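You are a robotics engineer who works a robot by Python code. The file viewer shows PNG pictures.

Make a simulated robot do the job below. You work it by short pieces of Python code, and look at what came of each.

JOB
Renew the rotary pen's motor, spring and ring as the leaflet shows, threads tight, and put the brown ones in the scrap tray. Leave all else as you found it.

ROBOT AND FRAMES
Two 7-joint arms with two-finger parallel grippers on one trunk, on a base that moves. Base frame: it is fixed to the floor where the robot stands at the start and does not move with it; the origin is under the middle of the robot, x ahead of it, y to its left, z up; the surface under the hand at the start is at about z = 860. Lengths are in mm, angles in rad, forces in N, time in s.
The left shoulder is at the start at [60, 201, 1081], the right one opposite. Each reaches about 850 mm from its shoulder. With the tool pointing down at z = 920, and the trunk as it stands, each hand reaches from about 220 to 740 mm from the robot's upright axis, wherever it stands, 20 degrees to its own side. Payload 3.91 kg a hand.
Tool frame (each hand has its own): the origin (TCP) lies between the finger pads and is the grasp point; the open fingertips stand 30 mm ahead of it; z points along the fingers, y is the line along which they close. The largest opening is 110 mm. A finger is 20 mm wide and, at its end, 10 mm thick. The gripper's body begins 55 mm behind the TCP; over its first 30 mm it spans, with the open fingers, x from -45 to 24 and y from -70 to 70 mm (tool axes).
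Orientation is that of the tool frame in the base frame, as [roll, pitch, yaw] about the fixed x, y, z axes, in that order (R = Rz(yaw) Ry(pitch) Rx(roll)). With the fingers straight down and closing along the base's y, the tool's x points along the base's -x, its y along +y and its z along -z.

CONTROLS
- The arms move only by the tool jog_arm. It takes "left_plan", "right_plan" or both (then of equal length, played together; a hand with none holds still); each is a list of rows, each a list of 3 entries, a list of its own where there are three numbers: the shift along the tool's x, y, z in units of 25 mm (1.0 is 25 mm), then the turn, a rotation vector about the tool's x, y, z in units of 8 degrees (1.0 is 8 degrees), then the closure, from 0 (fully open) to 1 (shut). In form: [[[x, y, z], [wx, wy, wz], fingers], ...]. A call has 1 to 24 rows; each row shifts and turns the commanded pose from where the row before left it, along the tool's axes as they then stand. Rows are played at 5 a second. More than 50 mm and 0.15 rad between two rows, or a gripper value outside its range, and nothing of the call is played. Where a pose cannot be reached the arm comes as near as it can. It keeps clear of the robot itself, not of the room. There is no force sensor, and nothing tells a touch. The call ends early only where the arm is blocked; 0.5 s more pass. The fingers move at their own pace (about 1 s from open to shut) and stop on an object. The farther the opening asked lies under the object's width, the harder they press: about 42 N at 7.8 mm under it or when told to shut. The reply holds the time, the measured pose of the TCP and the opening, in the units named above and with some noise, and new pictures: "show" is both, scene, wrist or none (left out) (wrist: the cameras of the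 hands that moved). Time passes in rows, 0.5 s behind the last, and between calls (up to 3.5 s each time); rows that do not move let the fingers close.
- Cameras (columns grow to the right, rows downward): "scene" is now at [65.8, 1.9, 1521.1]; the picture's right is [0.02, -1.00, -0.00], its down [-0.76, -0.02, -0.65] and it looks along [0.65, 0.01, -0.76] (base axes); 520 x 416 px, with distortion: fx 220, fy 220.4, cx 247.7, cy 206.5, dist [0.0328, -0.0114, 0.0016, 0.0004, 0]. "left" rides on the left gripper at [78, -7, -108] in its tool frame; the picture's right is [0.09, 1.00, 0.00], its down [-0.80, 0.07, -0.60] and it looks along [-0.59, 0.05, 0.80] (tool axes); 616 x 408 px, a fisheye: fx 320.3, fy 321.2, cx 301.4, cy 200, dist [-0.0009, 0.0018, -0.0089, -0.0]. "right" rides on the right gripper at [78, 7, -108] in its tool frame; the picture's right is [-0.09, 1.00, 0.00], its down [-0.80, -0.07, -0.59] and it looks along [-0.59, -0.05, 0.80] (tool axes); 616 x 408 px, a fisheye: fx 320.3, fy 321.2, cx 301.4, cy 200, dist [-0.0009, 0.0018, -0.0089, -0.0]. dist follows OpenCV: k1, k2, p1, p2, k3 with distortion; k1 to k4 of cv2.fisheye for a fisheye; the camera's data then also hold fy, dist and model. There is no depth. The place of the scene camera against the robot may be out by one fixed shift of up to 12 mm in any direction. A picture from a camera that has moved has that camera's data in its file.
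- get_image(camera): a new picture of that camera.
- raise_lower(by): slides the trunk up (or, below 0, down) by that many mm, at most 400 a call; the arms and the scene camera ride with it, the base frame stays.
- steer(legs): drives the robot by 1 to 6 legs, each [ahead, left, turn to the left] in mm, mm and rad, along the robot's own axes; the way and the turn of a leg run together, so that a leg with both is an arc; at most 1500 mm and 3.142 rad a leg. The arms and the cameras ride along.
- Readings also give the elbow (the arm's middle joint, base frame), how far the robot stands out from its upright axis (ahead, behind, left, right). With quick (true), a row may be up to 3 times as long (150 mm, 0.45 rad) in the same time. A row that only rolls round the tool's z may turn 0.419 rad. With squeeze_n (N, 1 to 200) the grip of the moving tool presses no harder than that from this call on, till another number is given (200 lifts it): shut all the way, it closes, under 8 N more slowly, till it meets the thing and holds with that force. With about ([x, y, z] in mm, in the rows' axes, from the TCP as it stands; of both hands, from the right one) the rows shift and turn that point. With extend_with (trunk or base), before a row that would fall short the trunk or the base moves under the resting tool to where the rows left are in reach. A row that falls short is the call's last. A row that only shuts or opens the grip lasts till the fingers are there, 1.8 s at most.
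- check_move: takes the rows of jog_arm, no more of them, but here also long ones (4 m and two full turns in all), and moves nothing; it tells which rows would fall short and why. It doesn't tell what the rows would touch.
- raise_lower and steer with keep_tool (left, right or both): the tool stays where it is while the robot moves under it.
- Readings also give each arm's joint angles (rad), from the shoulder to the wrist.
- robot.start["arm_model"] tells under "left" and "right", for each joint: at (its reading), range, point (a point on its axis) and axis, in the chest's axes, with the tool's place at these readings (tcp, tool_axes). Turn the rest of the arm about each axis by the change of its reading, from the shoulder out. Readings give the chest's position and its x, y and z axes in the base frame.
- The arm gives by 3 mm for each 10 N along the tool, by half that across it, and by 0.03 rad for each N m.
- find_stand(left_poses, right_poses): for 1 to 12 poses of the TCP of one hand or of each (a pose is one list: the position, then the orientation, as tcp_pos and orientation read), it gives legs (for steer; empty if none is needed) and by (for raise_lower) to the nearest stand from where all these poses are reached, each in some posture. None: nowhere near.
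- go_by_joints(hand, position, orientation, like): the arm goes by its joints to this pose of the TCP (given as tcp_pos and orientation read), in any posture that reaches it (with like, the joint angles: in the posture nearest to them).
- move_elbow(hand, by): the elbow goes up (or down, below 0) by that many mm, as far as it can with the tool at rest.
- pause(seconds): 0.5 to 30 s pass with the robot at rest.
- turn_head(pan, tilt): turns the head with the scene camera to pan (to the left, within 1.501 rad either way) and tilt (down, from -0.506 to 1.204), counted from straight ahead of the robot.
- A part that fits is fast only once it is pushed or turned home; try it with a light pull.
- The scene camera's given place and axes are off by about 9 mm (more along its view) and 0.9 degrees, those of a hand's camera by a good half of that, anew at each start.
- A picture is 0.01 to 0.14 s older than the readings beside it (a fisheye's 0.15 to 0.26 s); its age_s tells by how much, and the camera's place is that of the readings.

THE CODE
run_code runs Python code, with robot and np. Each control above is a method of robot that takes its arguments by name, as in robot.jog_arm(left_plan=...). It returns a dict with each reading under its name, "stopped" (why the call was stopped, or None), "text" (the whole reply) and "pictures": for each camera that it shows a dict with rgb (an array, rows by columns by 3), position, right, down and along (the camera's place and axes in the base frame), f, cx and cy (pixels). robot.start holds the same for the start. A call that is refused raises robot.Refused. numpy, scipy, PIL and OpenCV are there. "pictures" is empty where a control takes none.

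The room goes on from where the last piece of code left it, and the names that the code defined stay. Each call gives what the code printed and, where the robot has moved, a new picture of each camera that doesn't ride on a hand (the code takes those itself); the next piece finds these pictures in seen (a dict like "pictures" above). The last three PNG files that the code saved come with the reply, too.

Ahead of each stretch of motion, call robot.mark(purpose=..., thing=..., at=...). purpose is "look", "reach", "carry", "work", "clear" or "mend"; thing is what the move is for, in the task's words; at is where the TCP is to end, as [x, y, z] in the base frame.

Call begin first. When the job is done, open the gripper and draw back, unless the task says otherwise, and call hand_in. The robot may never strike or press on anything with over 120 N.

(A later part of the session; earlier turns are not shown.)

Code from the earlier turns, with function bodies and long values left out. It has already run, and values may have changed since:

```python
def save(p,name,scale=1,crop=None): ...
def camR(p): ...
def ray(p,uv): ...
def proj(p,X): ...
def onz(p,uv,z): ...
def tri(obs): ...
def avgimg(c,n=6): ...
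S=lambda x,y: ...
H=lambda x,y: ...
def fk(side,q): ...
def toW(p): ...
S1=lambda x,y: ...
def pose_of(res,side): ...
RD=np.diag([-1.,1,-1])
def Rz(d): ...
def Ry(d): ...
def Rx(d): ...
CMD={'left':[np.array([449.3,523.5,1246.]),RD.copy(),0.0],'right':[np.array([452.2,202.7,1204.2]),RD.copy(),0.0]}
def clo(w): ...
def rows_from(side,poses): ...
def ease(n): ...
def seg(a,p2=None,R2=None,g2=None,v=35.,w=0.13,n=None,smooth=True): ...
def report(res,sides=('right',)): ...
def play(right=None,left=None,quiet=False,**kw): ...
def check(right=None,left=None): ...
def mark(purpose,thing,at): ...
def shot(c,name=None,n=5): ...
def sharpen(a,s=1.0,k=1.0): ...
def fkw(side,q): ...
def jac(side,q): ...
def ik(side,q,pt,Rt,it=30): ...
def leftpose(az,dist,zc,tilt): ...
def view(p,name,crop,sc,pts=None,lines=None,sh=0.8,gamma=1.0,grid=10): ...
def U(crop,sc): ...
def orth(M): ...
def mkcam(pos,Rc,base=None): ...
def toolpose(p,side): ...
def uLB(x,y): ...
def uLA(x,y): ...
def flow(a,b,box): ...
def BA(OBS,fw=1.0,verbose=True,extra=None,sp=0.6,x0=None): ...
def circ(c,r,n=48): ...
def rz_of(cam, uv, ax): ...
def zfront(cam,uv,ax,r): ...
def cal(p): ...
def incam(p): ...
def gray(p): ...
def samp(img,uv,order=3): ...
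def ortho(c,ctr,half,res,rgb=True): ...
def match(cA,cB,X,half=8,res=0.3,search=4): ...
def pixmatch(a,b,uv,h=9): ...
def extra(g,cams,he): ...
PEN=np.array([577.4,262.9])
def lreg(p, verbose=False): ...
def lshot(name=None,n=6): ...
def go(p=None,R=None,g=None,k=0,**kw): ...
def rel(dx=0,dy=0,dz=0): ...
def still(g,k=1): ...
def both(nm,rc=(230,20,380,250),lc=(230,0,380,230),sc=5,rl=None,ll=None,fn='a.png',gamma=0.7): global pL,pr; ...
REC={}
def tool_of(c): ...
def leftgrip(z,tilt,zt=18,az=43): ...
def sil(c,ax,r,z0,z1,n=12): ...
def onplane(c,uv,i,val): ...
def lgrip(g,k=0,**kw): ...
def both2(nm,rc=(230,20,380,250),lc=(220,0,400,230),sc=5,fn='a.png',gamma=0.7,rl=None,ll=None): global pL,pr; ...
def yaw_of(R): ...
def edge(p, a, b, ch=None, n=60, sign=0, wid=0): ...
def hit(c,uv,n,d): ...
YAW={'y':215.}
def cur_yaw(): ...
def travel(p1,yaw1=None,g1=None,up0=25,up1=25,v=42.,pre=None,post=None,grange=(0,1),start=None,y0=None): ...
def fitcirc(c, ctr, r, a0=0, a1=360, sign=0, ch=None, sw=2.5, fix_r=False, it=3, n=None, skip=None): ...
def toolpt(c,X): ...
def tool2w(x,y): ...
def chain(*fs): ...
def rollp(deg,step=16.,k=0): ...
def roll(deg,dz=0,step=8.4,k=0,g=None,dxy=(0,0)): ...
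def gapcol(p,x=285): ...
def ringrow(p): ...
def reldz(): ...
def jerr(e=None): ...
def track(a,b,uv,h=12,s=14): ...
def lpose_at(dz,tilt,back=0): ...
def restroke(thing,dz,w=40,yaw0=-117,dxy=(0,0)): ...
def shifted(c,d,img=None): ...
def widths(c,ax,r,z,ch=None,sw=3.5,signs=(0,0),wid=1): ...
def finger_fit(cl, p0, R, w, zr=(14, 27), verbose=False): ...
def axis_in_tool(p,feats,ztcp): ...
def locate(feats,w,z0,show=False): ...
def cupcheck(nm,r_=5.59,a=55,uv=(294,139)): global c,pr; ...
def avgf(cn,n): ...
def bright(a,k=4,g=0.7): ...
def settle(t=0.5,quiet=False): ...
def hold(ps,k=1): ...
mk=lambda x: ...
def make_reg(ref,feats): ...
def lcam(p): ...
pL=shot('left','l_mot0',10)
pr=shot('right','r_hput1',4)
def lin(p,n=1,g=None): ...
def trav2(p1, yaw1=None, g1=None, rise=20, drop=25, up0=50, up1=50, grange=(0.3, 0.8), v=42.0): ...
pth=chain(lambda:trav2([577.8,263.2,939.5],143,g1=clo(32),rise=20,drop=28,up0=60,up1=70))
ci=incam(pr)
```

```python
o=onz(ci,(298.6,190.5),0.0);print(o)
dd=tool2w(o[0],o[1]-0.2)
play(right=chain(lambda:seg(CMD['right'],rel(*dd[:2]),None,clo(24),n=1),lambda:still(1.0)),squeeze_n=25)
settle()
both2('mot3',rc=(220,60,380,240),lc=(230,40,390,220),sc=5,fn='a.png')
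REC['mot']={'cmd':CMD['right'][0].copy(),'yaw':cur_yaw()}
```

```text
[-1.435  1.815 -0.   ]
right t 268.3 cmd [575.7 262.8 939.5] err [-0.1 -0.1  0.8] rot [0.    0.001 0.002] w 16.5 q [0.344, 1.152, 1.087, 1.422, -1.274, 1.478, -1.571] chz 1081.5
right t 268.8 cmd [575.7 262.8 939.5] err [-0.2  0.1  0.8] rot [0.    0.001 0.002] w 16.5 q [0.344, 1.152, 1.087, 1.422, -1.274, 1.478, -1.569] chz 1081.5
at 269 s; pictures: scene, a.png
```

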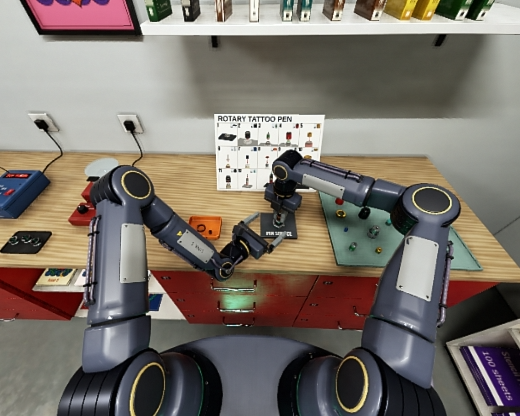

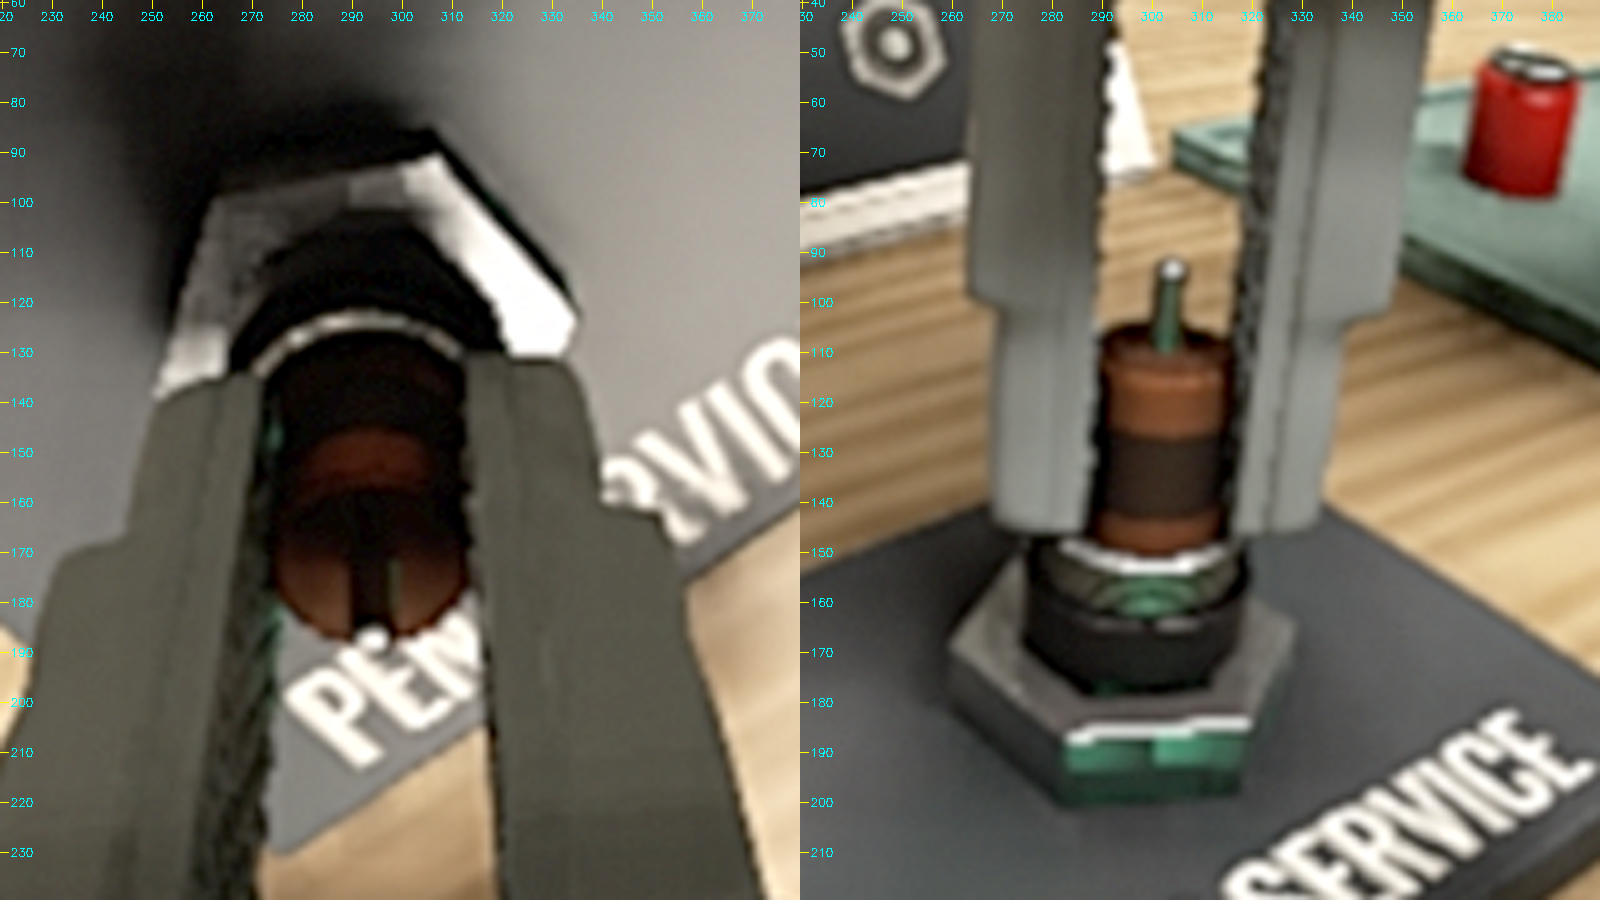

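```python
mark('carry','brown motor',rel(dz=6))
go(rel(0.4,0.3,6),n=2)
settle()
both2('mot4',rc=(220,60,380,240),lc=(230,40,390,220),sc=5,fn='a.png')
```

```text
right t 269.6 cmd [576.1 263.1 945.5] err [ 0.5 -0.1  0.6] rot [0.    0.001 0.002] w 16.5 q [0.339, 1.143, 1.091, 1.417, -1.265, 1.487, -1.573] chz 1081.5
right t 270.1 cmd [576.1 263.1 945.5] err [ 0.6 -0.1  0.6] rot [0.    0.001 0.002] w 16.5 q [0.339, 1.143, 1.093, 1.417, -1.265, 1.487, -1.573] chz 1081.5
at 270 s; pictures: scene, a.png
```

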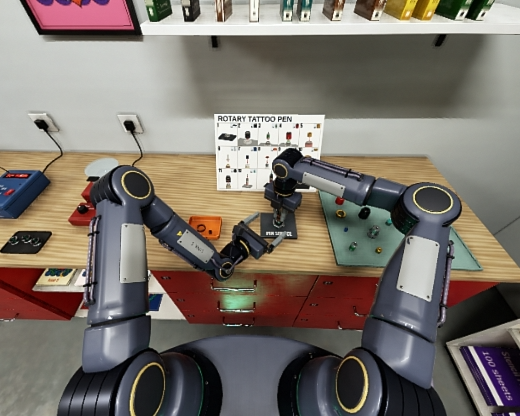

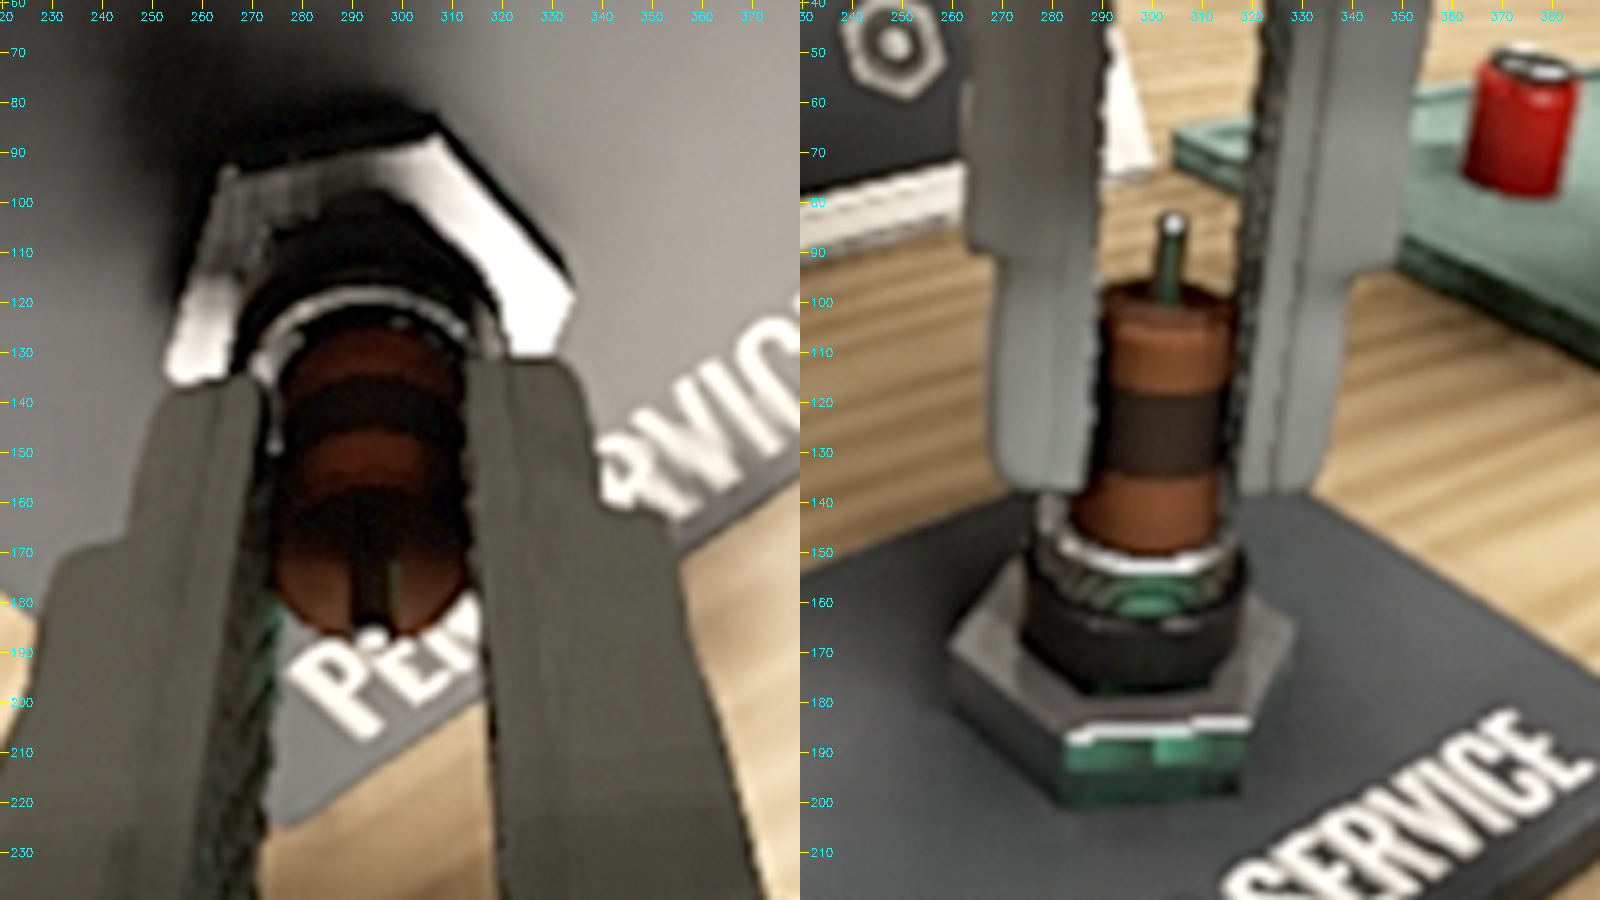

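```python
mark('carry','brown motor',rel(dz=22))
go(rel(0,0,22),n=2)
settle()
both2('mot5',rc=(220,40,380,220),lc=(230,20,390,200),sc=5,fn='a.png')
cl=lcam(pL)
view(pL,'b.png',(265,60,335,185),11,gamma=0.6)
```

```text
right t 270.8 cmd [576.1 263.1 967.5] err [ 1.  -0.4  0.8] rot [0.    0.001 0.002] w 16.5 q [0.325, 1.108, 1.107, 1.396, -1.23, 1.52, -1.588] chz 1081.5
right t 271.3 cmd [576.1 263.1 967.5] err [ 0.9 -0.2  0.5] rot [0.    0.001 0.002] w 16.5 q [0.325, 1.11, 1.107, 1.398, -1.232, 1.52, -1.587] chz 1081.5
at 271 s; pictures: scene, a.png, b.png
```

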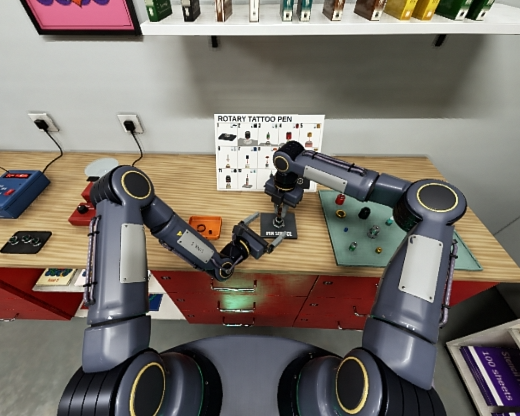

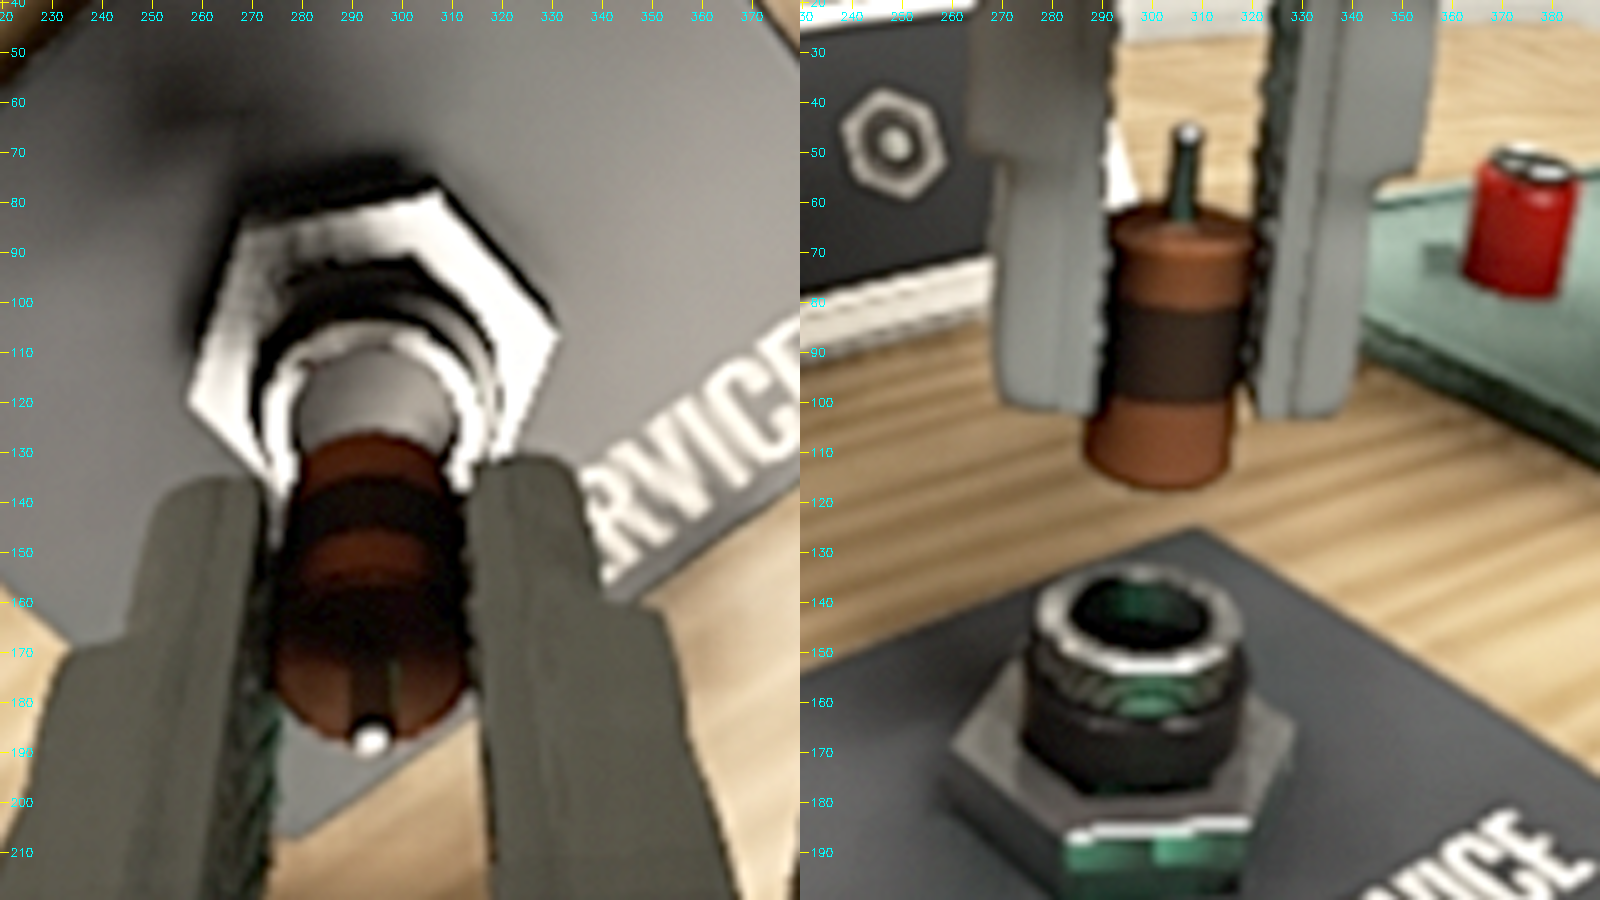

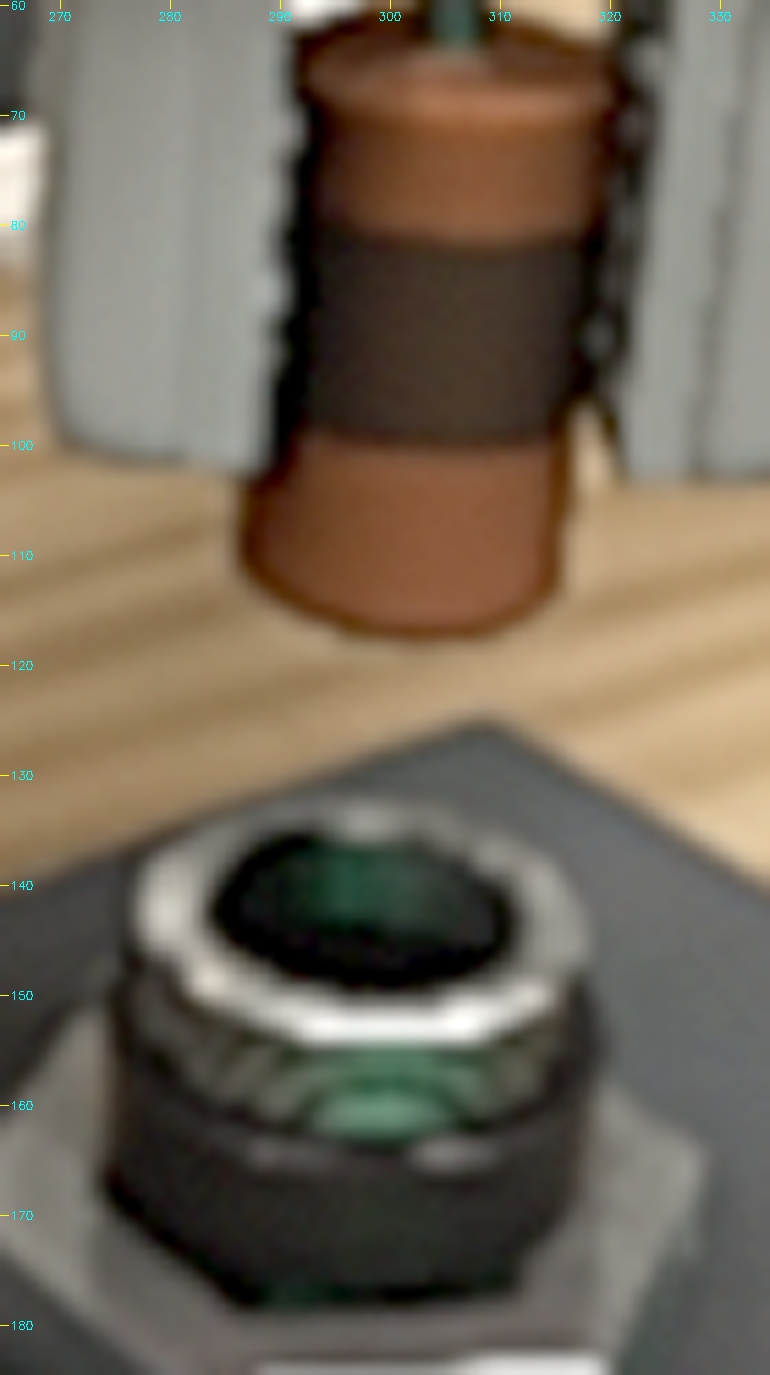

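```python
e=edge(cl,(302,113),(302,121));zb=zfront(cl,e,PEN,8.8);print('bottom',e,zb)
e=edge(cl,(307.5,40),(307.5,47));print('tip',e,rz_of(cl,e,PEN))
print(widths(cl,PEN,9,zb+3))
f=fitcirc(cl,[*PEN,904.4],9.1,0,360,sign=1);print('bore L',f)
ci=incam(pr)
f2=fitcirc(ci,[0,0,968.0-904.4],9.3,-80,80,sign=1);print('bore R',f2)
f3=fitcirc(ci,[0,0,968.0-904.4],12.3,-100,100,sign=-1);print('collar R',f3)
f4=fitcirc(ci,[0,0,968.0-zb],8.8,-50,50,sign=1);print('motor bottom R',f4)
view(pr,'a.png',(255,75,335,200),10,gamma=0.7,lines=[proj(ci,circ(x[0],x[1])) for x in (f2,f3,f4)])
y_=dict(YAW)
pth=chain(lambda:travel([580,512,930],170,up0=50,up1=190));YAW.update(y_)
print(np.round([q[0] for q in pth],0))
ps=shot('scene','s_mot');view(ps,'b.png',(170,195,300,290),10,gamma=0.9,pts=proj(ps,np.array([[580,512,865],[562,547,868],[542,509,868]])))
```

```text
bottom [302.    118.205] 926.4856077352288
tip [307.5    46.794] (1.1636082486542279, 965.8772965839547)
(17.64, 0.62)
bore L (array([576.988, 262.428, 904.4  ]), 9.379723300701269, 0.18)
bore R (array([-0.532, -0.638, 63.6  ]), 9.534370797825561, 0.26)
collar R (array([-0.359, -0.852, 63.6  ]), 12.002363125906939, 0.14)
motor bottom R (array([-1.448, -0.448, 41.514]), 9.666992634258978, 0.14)
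[[ 576.  267.  979.]
 [ 576.  285.  998.]
 [ 577.  317. 1018.]
 [ 577.  353. 1031.]
 [ 578.  390. 1039.]
 [ 579.  428. 1039.]
 [ 579.  465. 1028.]
 [ 580.  493. 1003.]
 [ 580.  508.  968.]
 [ 580.  512.  943.]
 [ 580.  512.  930.]]
at 271 s; pictures: a.png, b.png
```

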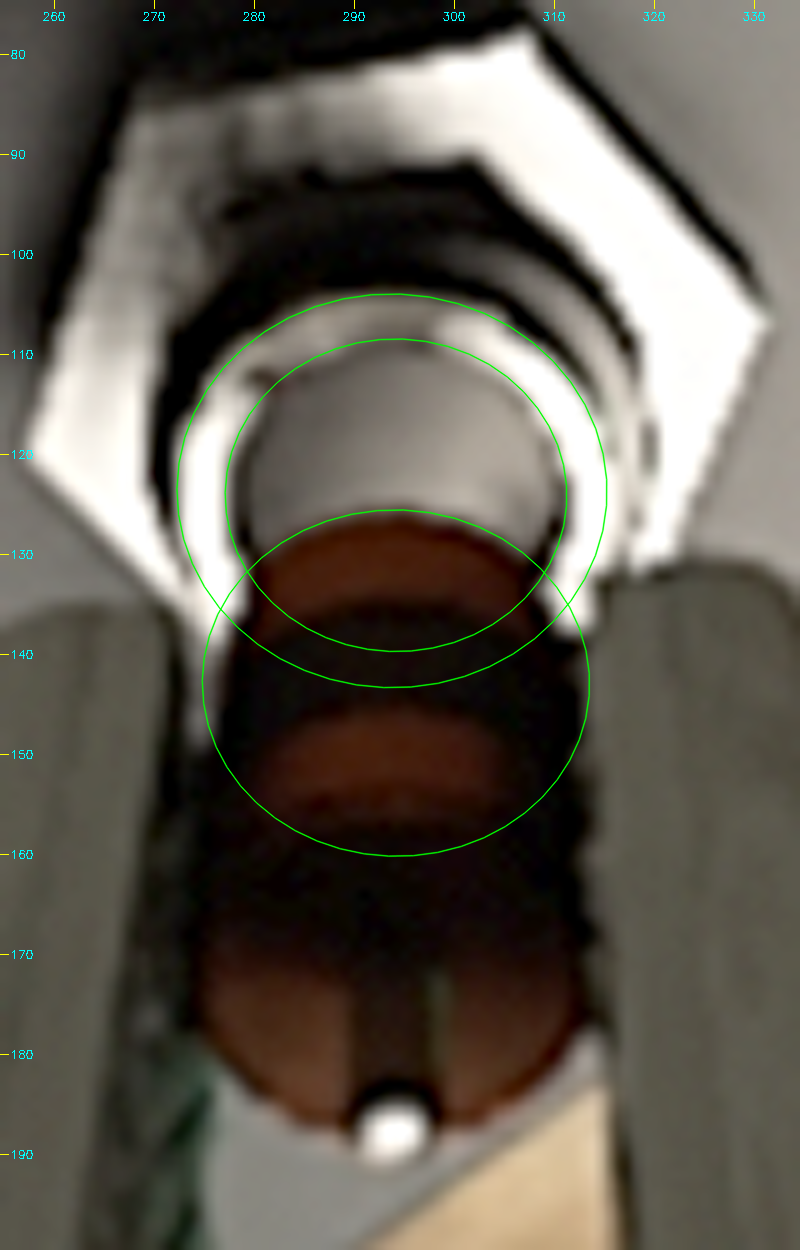

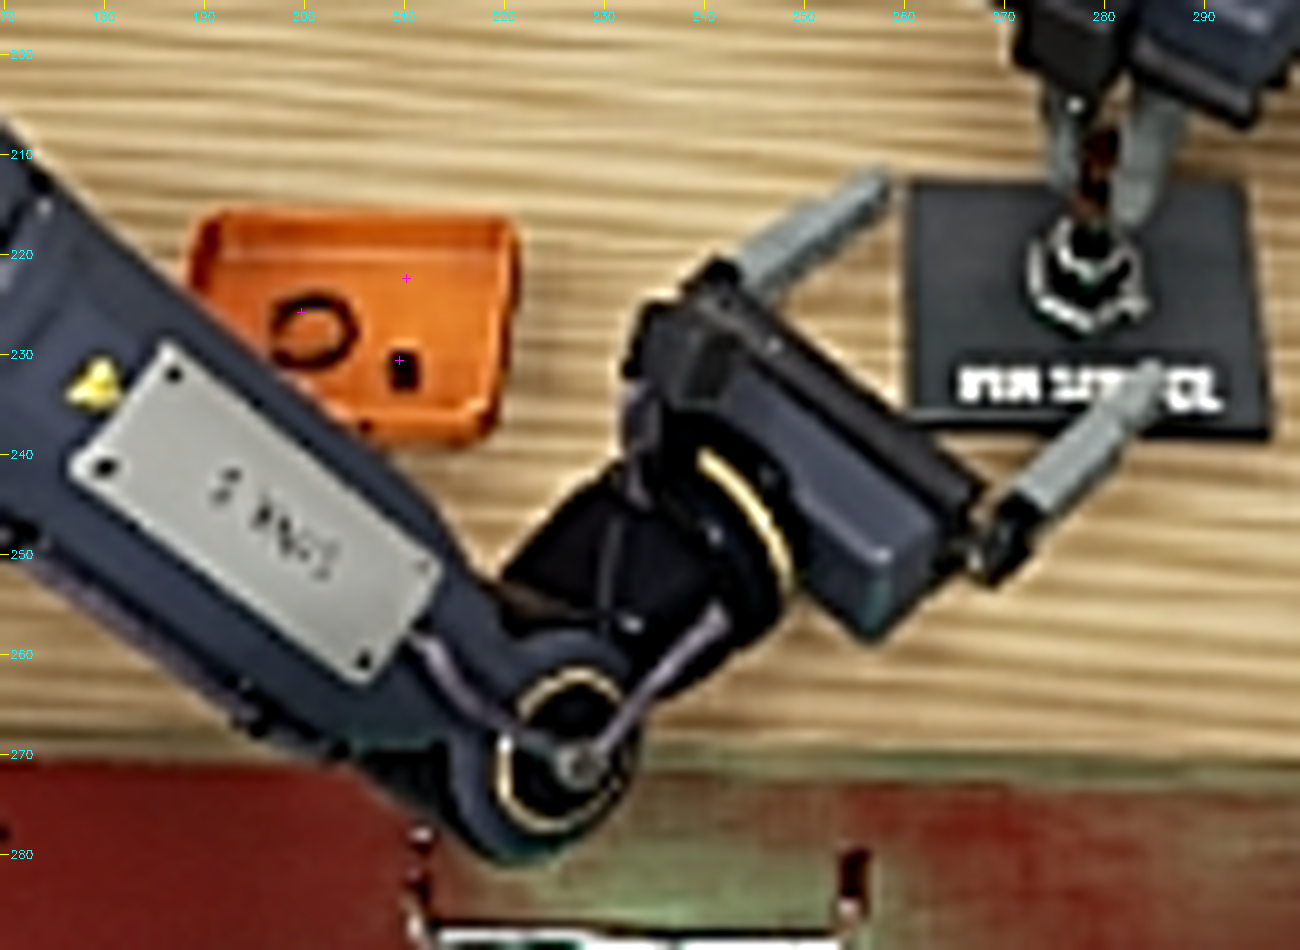

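```python
mark('carry','brown motor',[579,512,906])
play(right=chain(lambda:travel([579,512,930],170,up0=50,up1=190)))
pr=shot('right','r_mtray',4);c=cal(pr)
view(pr,'a.png',(150,0,450,260),4,gamma=0.8,lines=[proj(c,circ([579,512,864.5],8.8))])
```

```text
right t 274.7 cmd [579. 512. 930.] err [-2.6  1.8  0.5] rot [-0.004  0.004  0.   ] w 16.5 q [-0.291, 1.492, 1.052, 0.815, -1.323, 1.564, -1.92] chz 1082.1
at 275 s; pictures: scene, a.png
```

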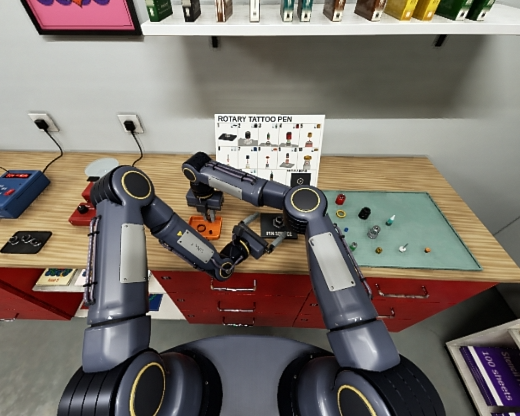

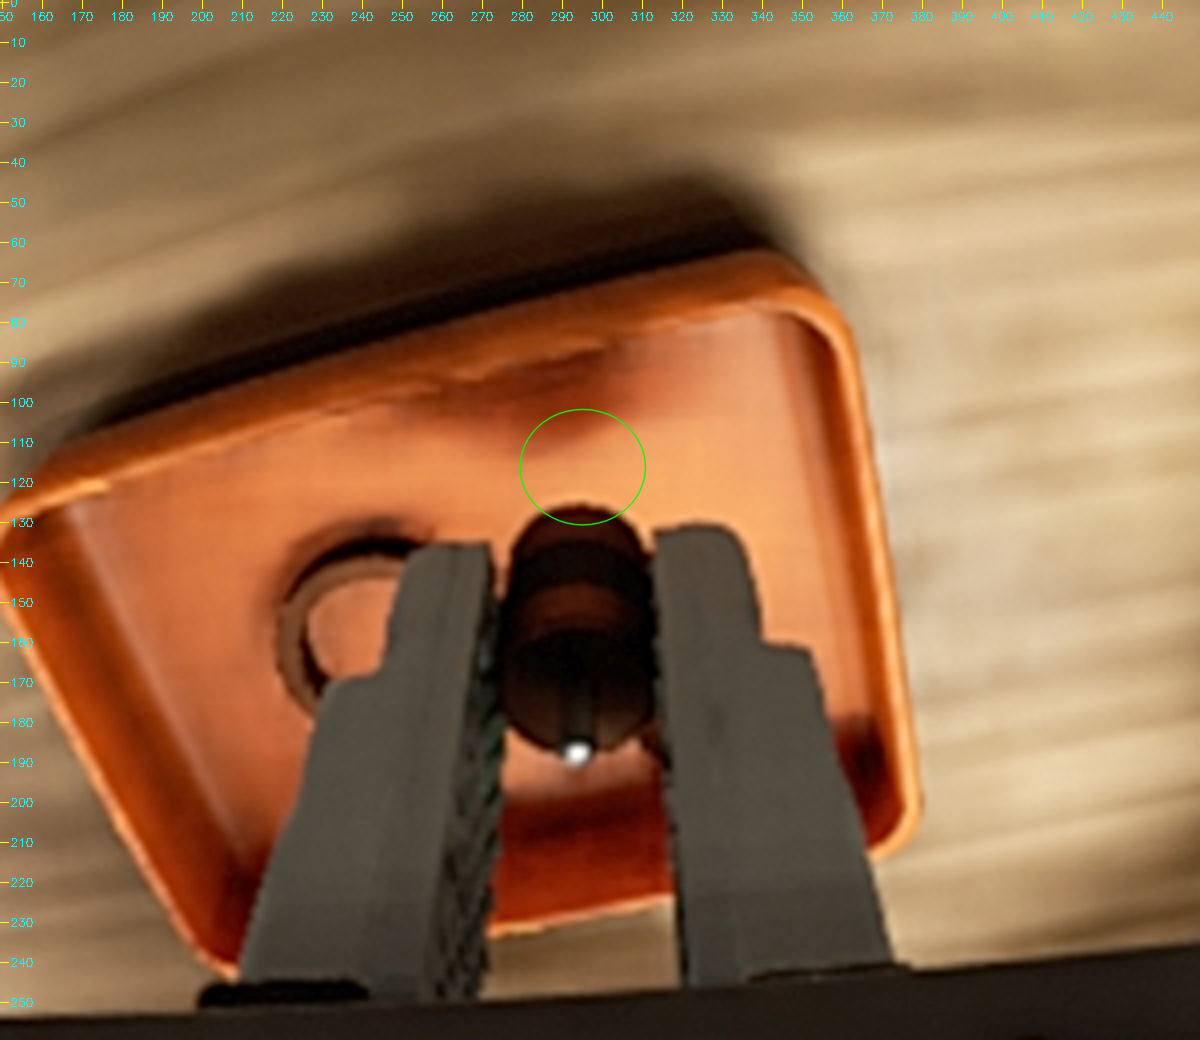

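```python
go([579,511.5,905.2],n=3)
pr=shot('right','r_mtray1',4);c=cal(pr)
view(pr,'a.png',(200,50,400,250),5,gamma=0.8)
```

```text
right t 275.8 cmd [579.  511.5 905.2] err [-1.5  1.4 -0.3] rot [-0.004  0.004  0.   ] w 16.5 q [-0.279, 1.527, 1.028, 0.817, -1.33, 1.52, -1.92] chz 1082.1
at 276 s; pictures: scene, a.png
```

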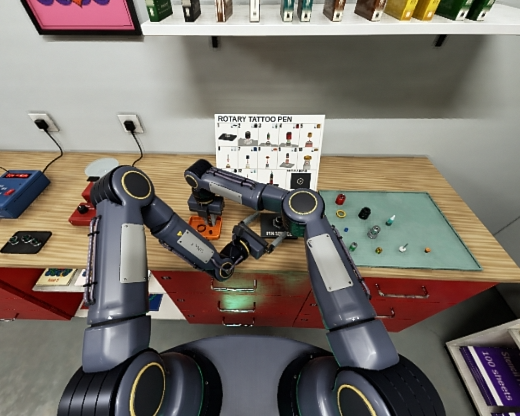

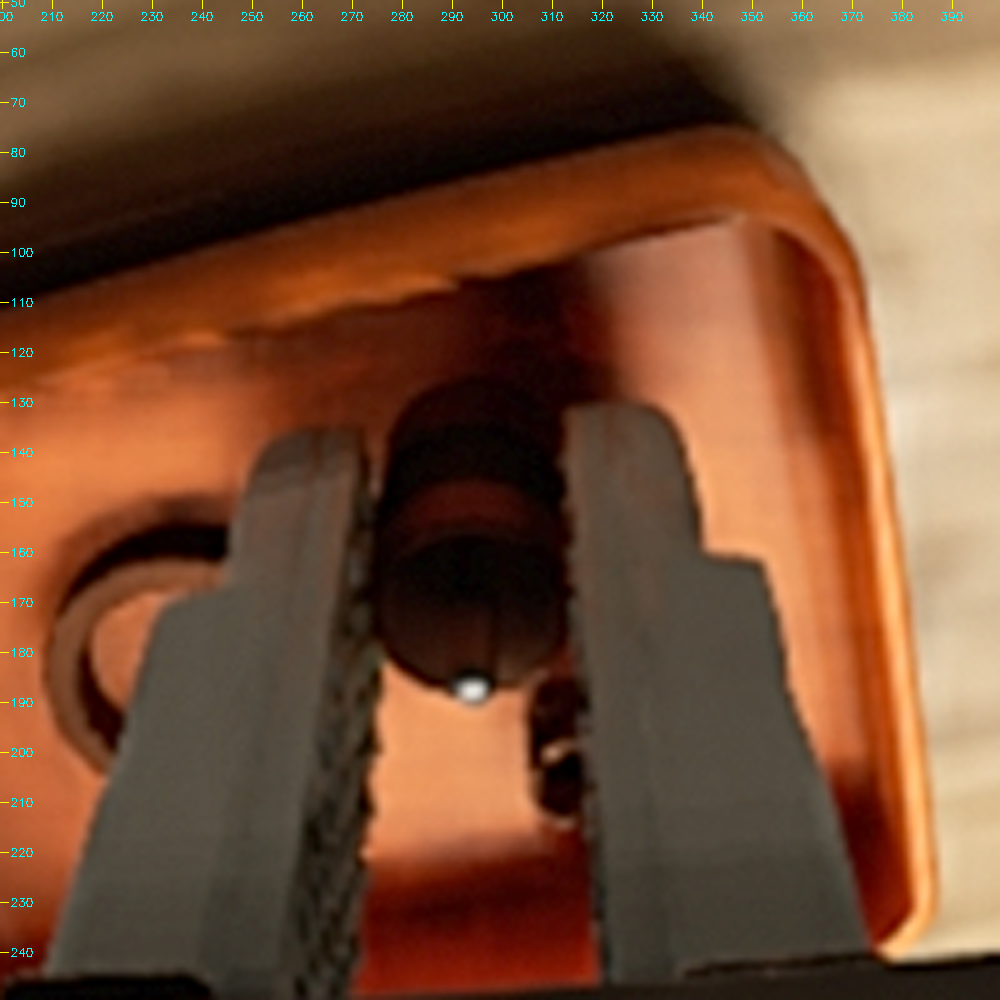

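```python
mark('clear','brown motor',[579,511.5,940])
play(right=chain(lambda:lin([579,511.5,904.4]),lambda:still(clo(28))),quiet=True)
mark('reach','green motor',[485,24,908.6])
pth=chain(lambda:trav2([485,24,908.6],143,g1=clo(34),rise=35,drop=32,up0=170,up1=110))
print(np.round([q[0] for q in pth],0))
assert all(q[0][2]>1005 for q in pth if 230<q[0][1]<440)
play(right=pth)
settle()
pr=shot('right','r_nm0',8);ci=incam(pr)
view(pr,'a.png',(230,90,360,220),8,gamma=0.7)
```

```text
[[ 579.  512.  918.]
 [ 579.  511.  944.]
 [ 577.  500.  981.]
 [ 571.  472. 1008.]
 [ 565.  438. 1026.]
 [ 558.  401. 1037.]
 [ 550.  362. 1043.]
 [ 543.  324. 1046.]
 [ 535.  285. 1046.]
 [ 528.  247. 1043.]
 [ 521.  208. 1039.]
 [ 513.  170. 1032.]
 [ 506.  133. 1022.]
 [ 499.   96. 1009.]
 [ 492.   62.  991.]
 [ 487.   33.  966.]
 [ 485.   24.  938.]
 [ 485.   24.  918.]
 [ 485.   24.  909.]]
right t 281.5 cmd [485.   24.  908.6] err [-2.3 -0.7 -0.5] rot [-0.004  0.003  0.004] w 33.5 q [1.093, 0.956, 1.25, 1.78, -1.309, 1.367, -1.934] chz 1080.0
right t 282.0 cmd [485.   24.  908.6] err [-2.3 -0.8 -0.5] rot [-0.004  0.003  0.004] w 33.5 q [1.093, 0.956, 1.25, 1.78, -1.309, 1.367, -1.934] chz 1080.0
at 282 s; pictures: scene, a.png
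```

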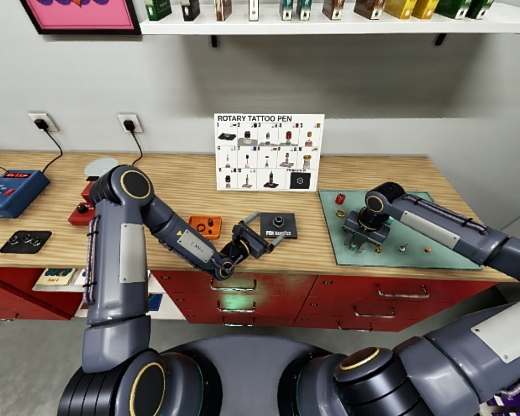

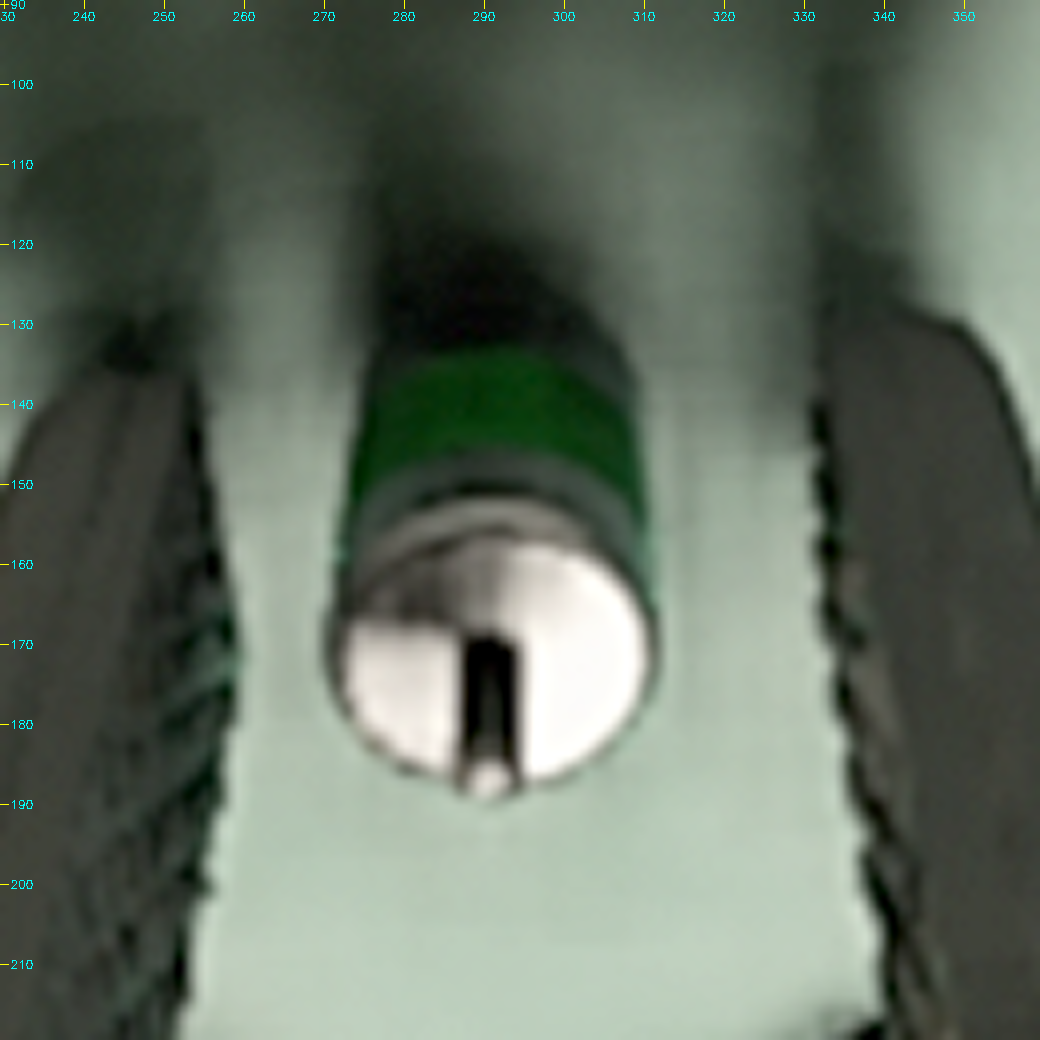

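```python
o=onz(ci,(290.5,187),0.0);print(o,onz(ci,(293.8,187.3),0.0))
dd=tool2w(o[0],o[1])
play(right=chain(lambda:seg(CMD['right'],rel(*dd[:2]),None,clo(24),n=1),lambda:still(1.0)),squeeze_n=25)
mark('carry','green motor',[576.1,263.1,951])
pth=chain(lambda:trav2([576.1,263.1,951],143,rise=15,drop=14,up0=70,up1=50))
print(np.round([q[0] for q in pth],0))
```

```text
[ 0.47  -1.159  0.   ] [0.221 0.097 0.   ]
right t 283.1 cmd [486.1  24.6 908.6] err [-1.1 -1.8  1. ] rot [0.001 0.    0.003] w 16.6 q [1.091, 0.958, 1.248, 1.777, -1.309, 1.363, -1.936] chz 1080.0
[[486.  25. 921.]
 [489.  32. 944.]
 [500.  61. 966.]
 [512.  94. 979.]
 [525. 128. 987.]
 [538. 163. 991.]
 [552. 198. 992.]
 [565. 233. 988.]
 [574. 257. 977.]
 [576. 263. 960.]
 [576. 263. 951.]]
at 283 s; pictures: scene
```

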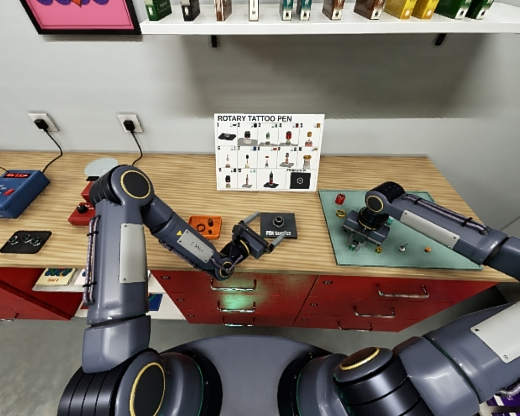

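```python
play(right=pth)
settle()
both2('nm1',rc=(240,70,350,210),lc=(245,55,355,195),sc=7,fn='a.png')
```

```text
right t 285.7 cmd [576.1 263.1 951. ] err [-0.9  0.2  1.9] rot [-0.    -0.001  0.003] w 16.5 q [0.346, 1.145, 1.119, 1.421, -1.272, 1.508, -1.567] chz 1081.6
right t 286.2 cmd [576.1 263.1 951. ] err [-1.   0.1  2.1] rot [-0.    -0.001  0.003] w 16.5 q [0.346, 1.145, 1.119, 1.421, -1.272, 1.51, -1.569] chz 1081.6
at 286 s; pictures: scene, a.png
```

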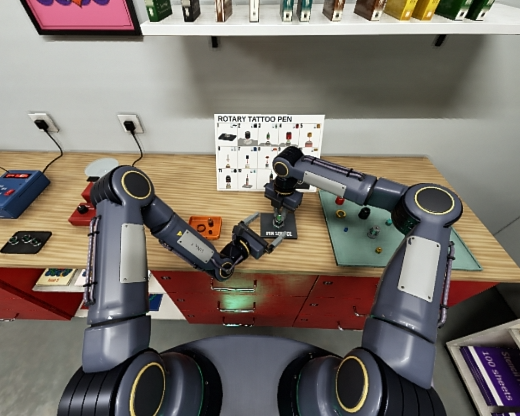

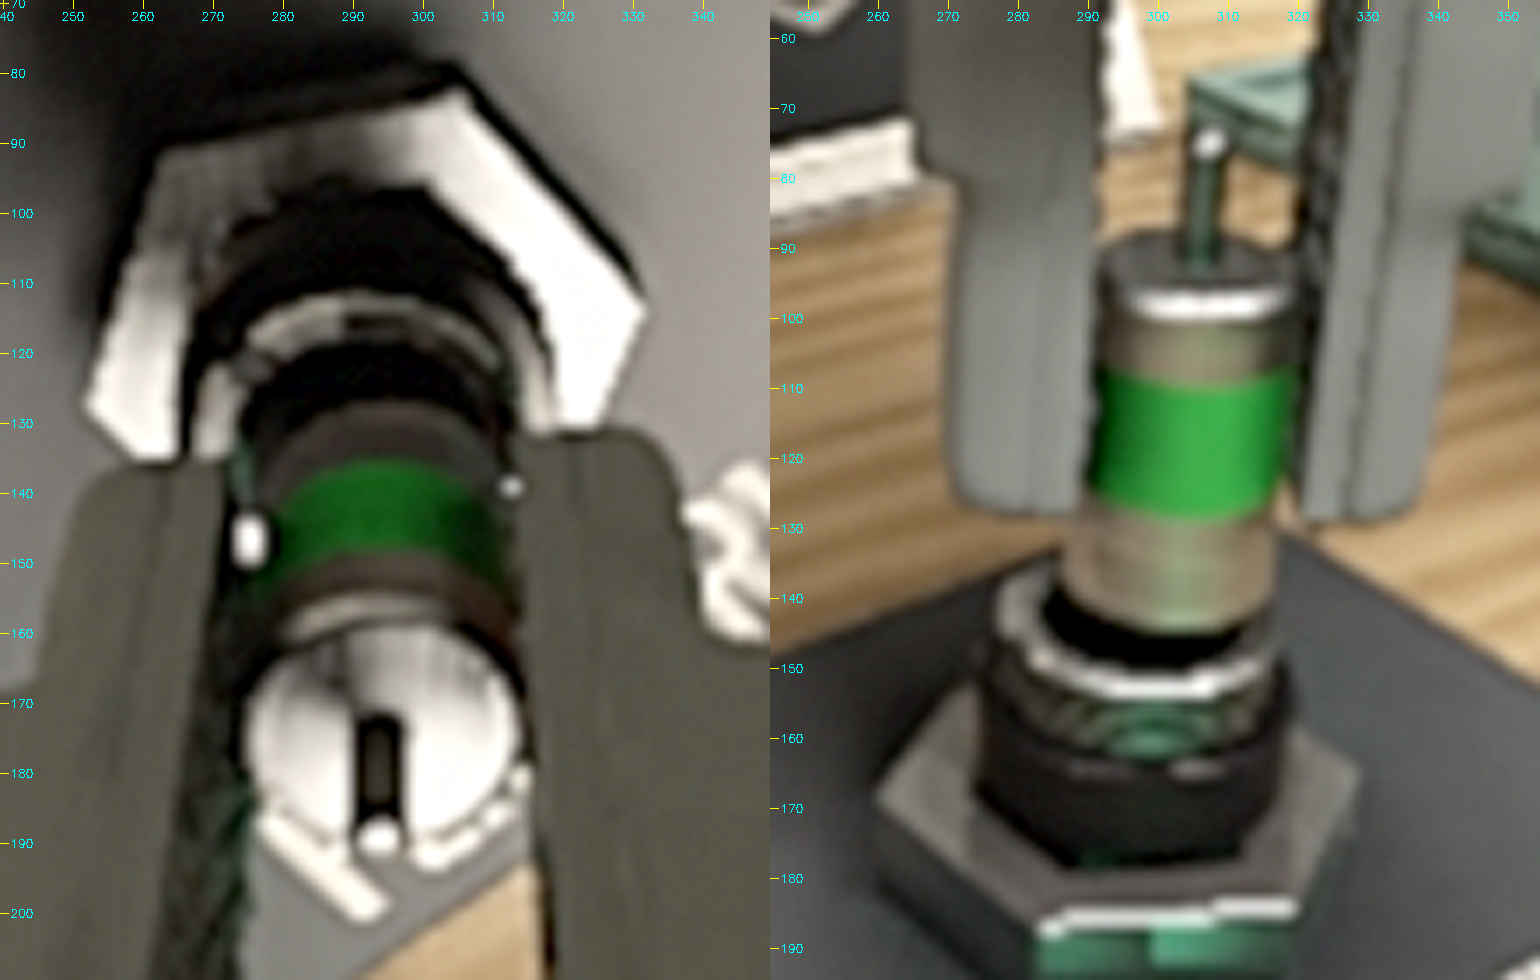

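```python
def anchor(c,X,r_,a0,a1,**kw):
    # shift camera c so that the fitted circle falls on X
    f=fitcirc(c,X,r_,a0,a1,**kw);d=np.array(X,float)-f[0];q=shifted(c,d);return q,f,d
def tri2(ca,Xa,cb,Xb):
    A=np.zeros((3,3));b=np.zeros(3)
    for c_,X in((ca,Xa),(cb,Xb)):
        d=X-c_['position'];d/=np.linalg.norm(d);M=np.eye(3)-np.outer(d,d);A+=M;b+=M@c_['position']
    x=np.linalg.solve(A,b);res=[np.linalg.norm(np.cross(x-c_['position'],(X-c_['position'])/np.linalg.norm(X-c_['position']))) for c_,X in((ca,Xa),(cb,Xb))]
    return x,np.round(res,2)
cl=lcam(pL);cr=cal(pr);print(cl['reg'],cr['tool'][0])
T=np.array([*PEN,904.4])
cl2,fl,dl=anchor(cl,T,9.3,-70,70,sign=1,fix_r=True);print('L bore',fl,dl)
print('L collar',fitcirc(cl2,T,12.2,-100,100,sign=-1))
cr2,fr,dr=anchor(cr,T,9.3,-70,70,sign=1,fix_r=True,sw=3.5);print('R bore',fr,dr)
print('R collar',fitcirc(cr2,T,12.0,-70,70,sign=-1))
hl=fitcirc(cl2,[*PEN,909],8.8,-70,70,sign=-1,fix_r=True,sw=4);print(hl,widths(cl2,hl[0][:2],8.8,912))
hr=fitcirc(cr2,[*PEN,909],8.8,-60,60,sign=-1,fix_r=True,sw=3.5);print(hr)
X,res=tri2(cl2,hl[0],cr2,hr[0]);print('held',X,res,'delta',X-T)
a=view(pr,None,(255,95,335,200),9,gamma=0.6,lines=[proj(cr2,circ(T,9.3)),(proj(cr2,circ(X,8.8)),(255,0,255))])
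b=view(pL,None,(260,70,340,175),9,gamma=0.6,lines=[proj(cl2,circ(T,9.3)),(proj(cl2,circ(X,8.8)),(255,0,255))])
save(np.hstack([a,b]),'a.png')
```

```text
(12, array([ 0.12,  1.92, -0.24,  0.01,  0.2 , -0.03]), 0.71) [575.079 263.143 952.835]
L bore (array([576.517, 262.457, 904.4  ]), 9.3, 0.12) [0.883 0.443 0.   ]
L collar (array([577.872, 262.979, 904.4  ]), 12.750337341950958, 0.11)
R bore (array([577.007, 262.244, 904.4  ]), 9.3, 0.32) [0.393 0.656 0.   ]
R collar (array([576.793, 265.005, 904.4  ]), 12.773355681088777, 0.13)
(array([576.696, 261.756, 909.   ]), 8.8, 0.1) (18.18, 0.16)
(array([577.87 , 264.998, 909.   ]), 8.8, 0.85)
held [576.992 263.663 909.677] [1.56 1.56] delta [-0.408  0.763  5.277]
at 286 s; pictures: a.png
```

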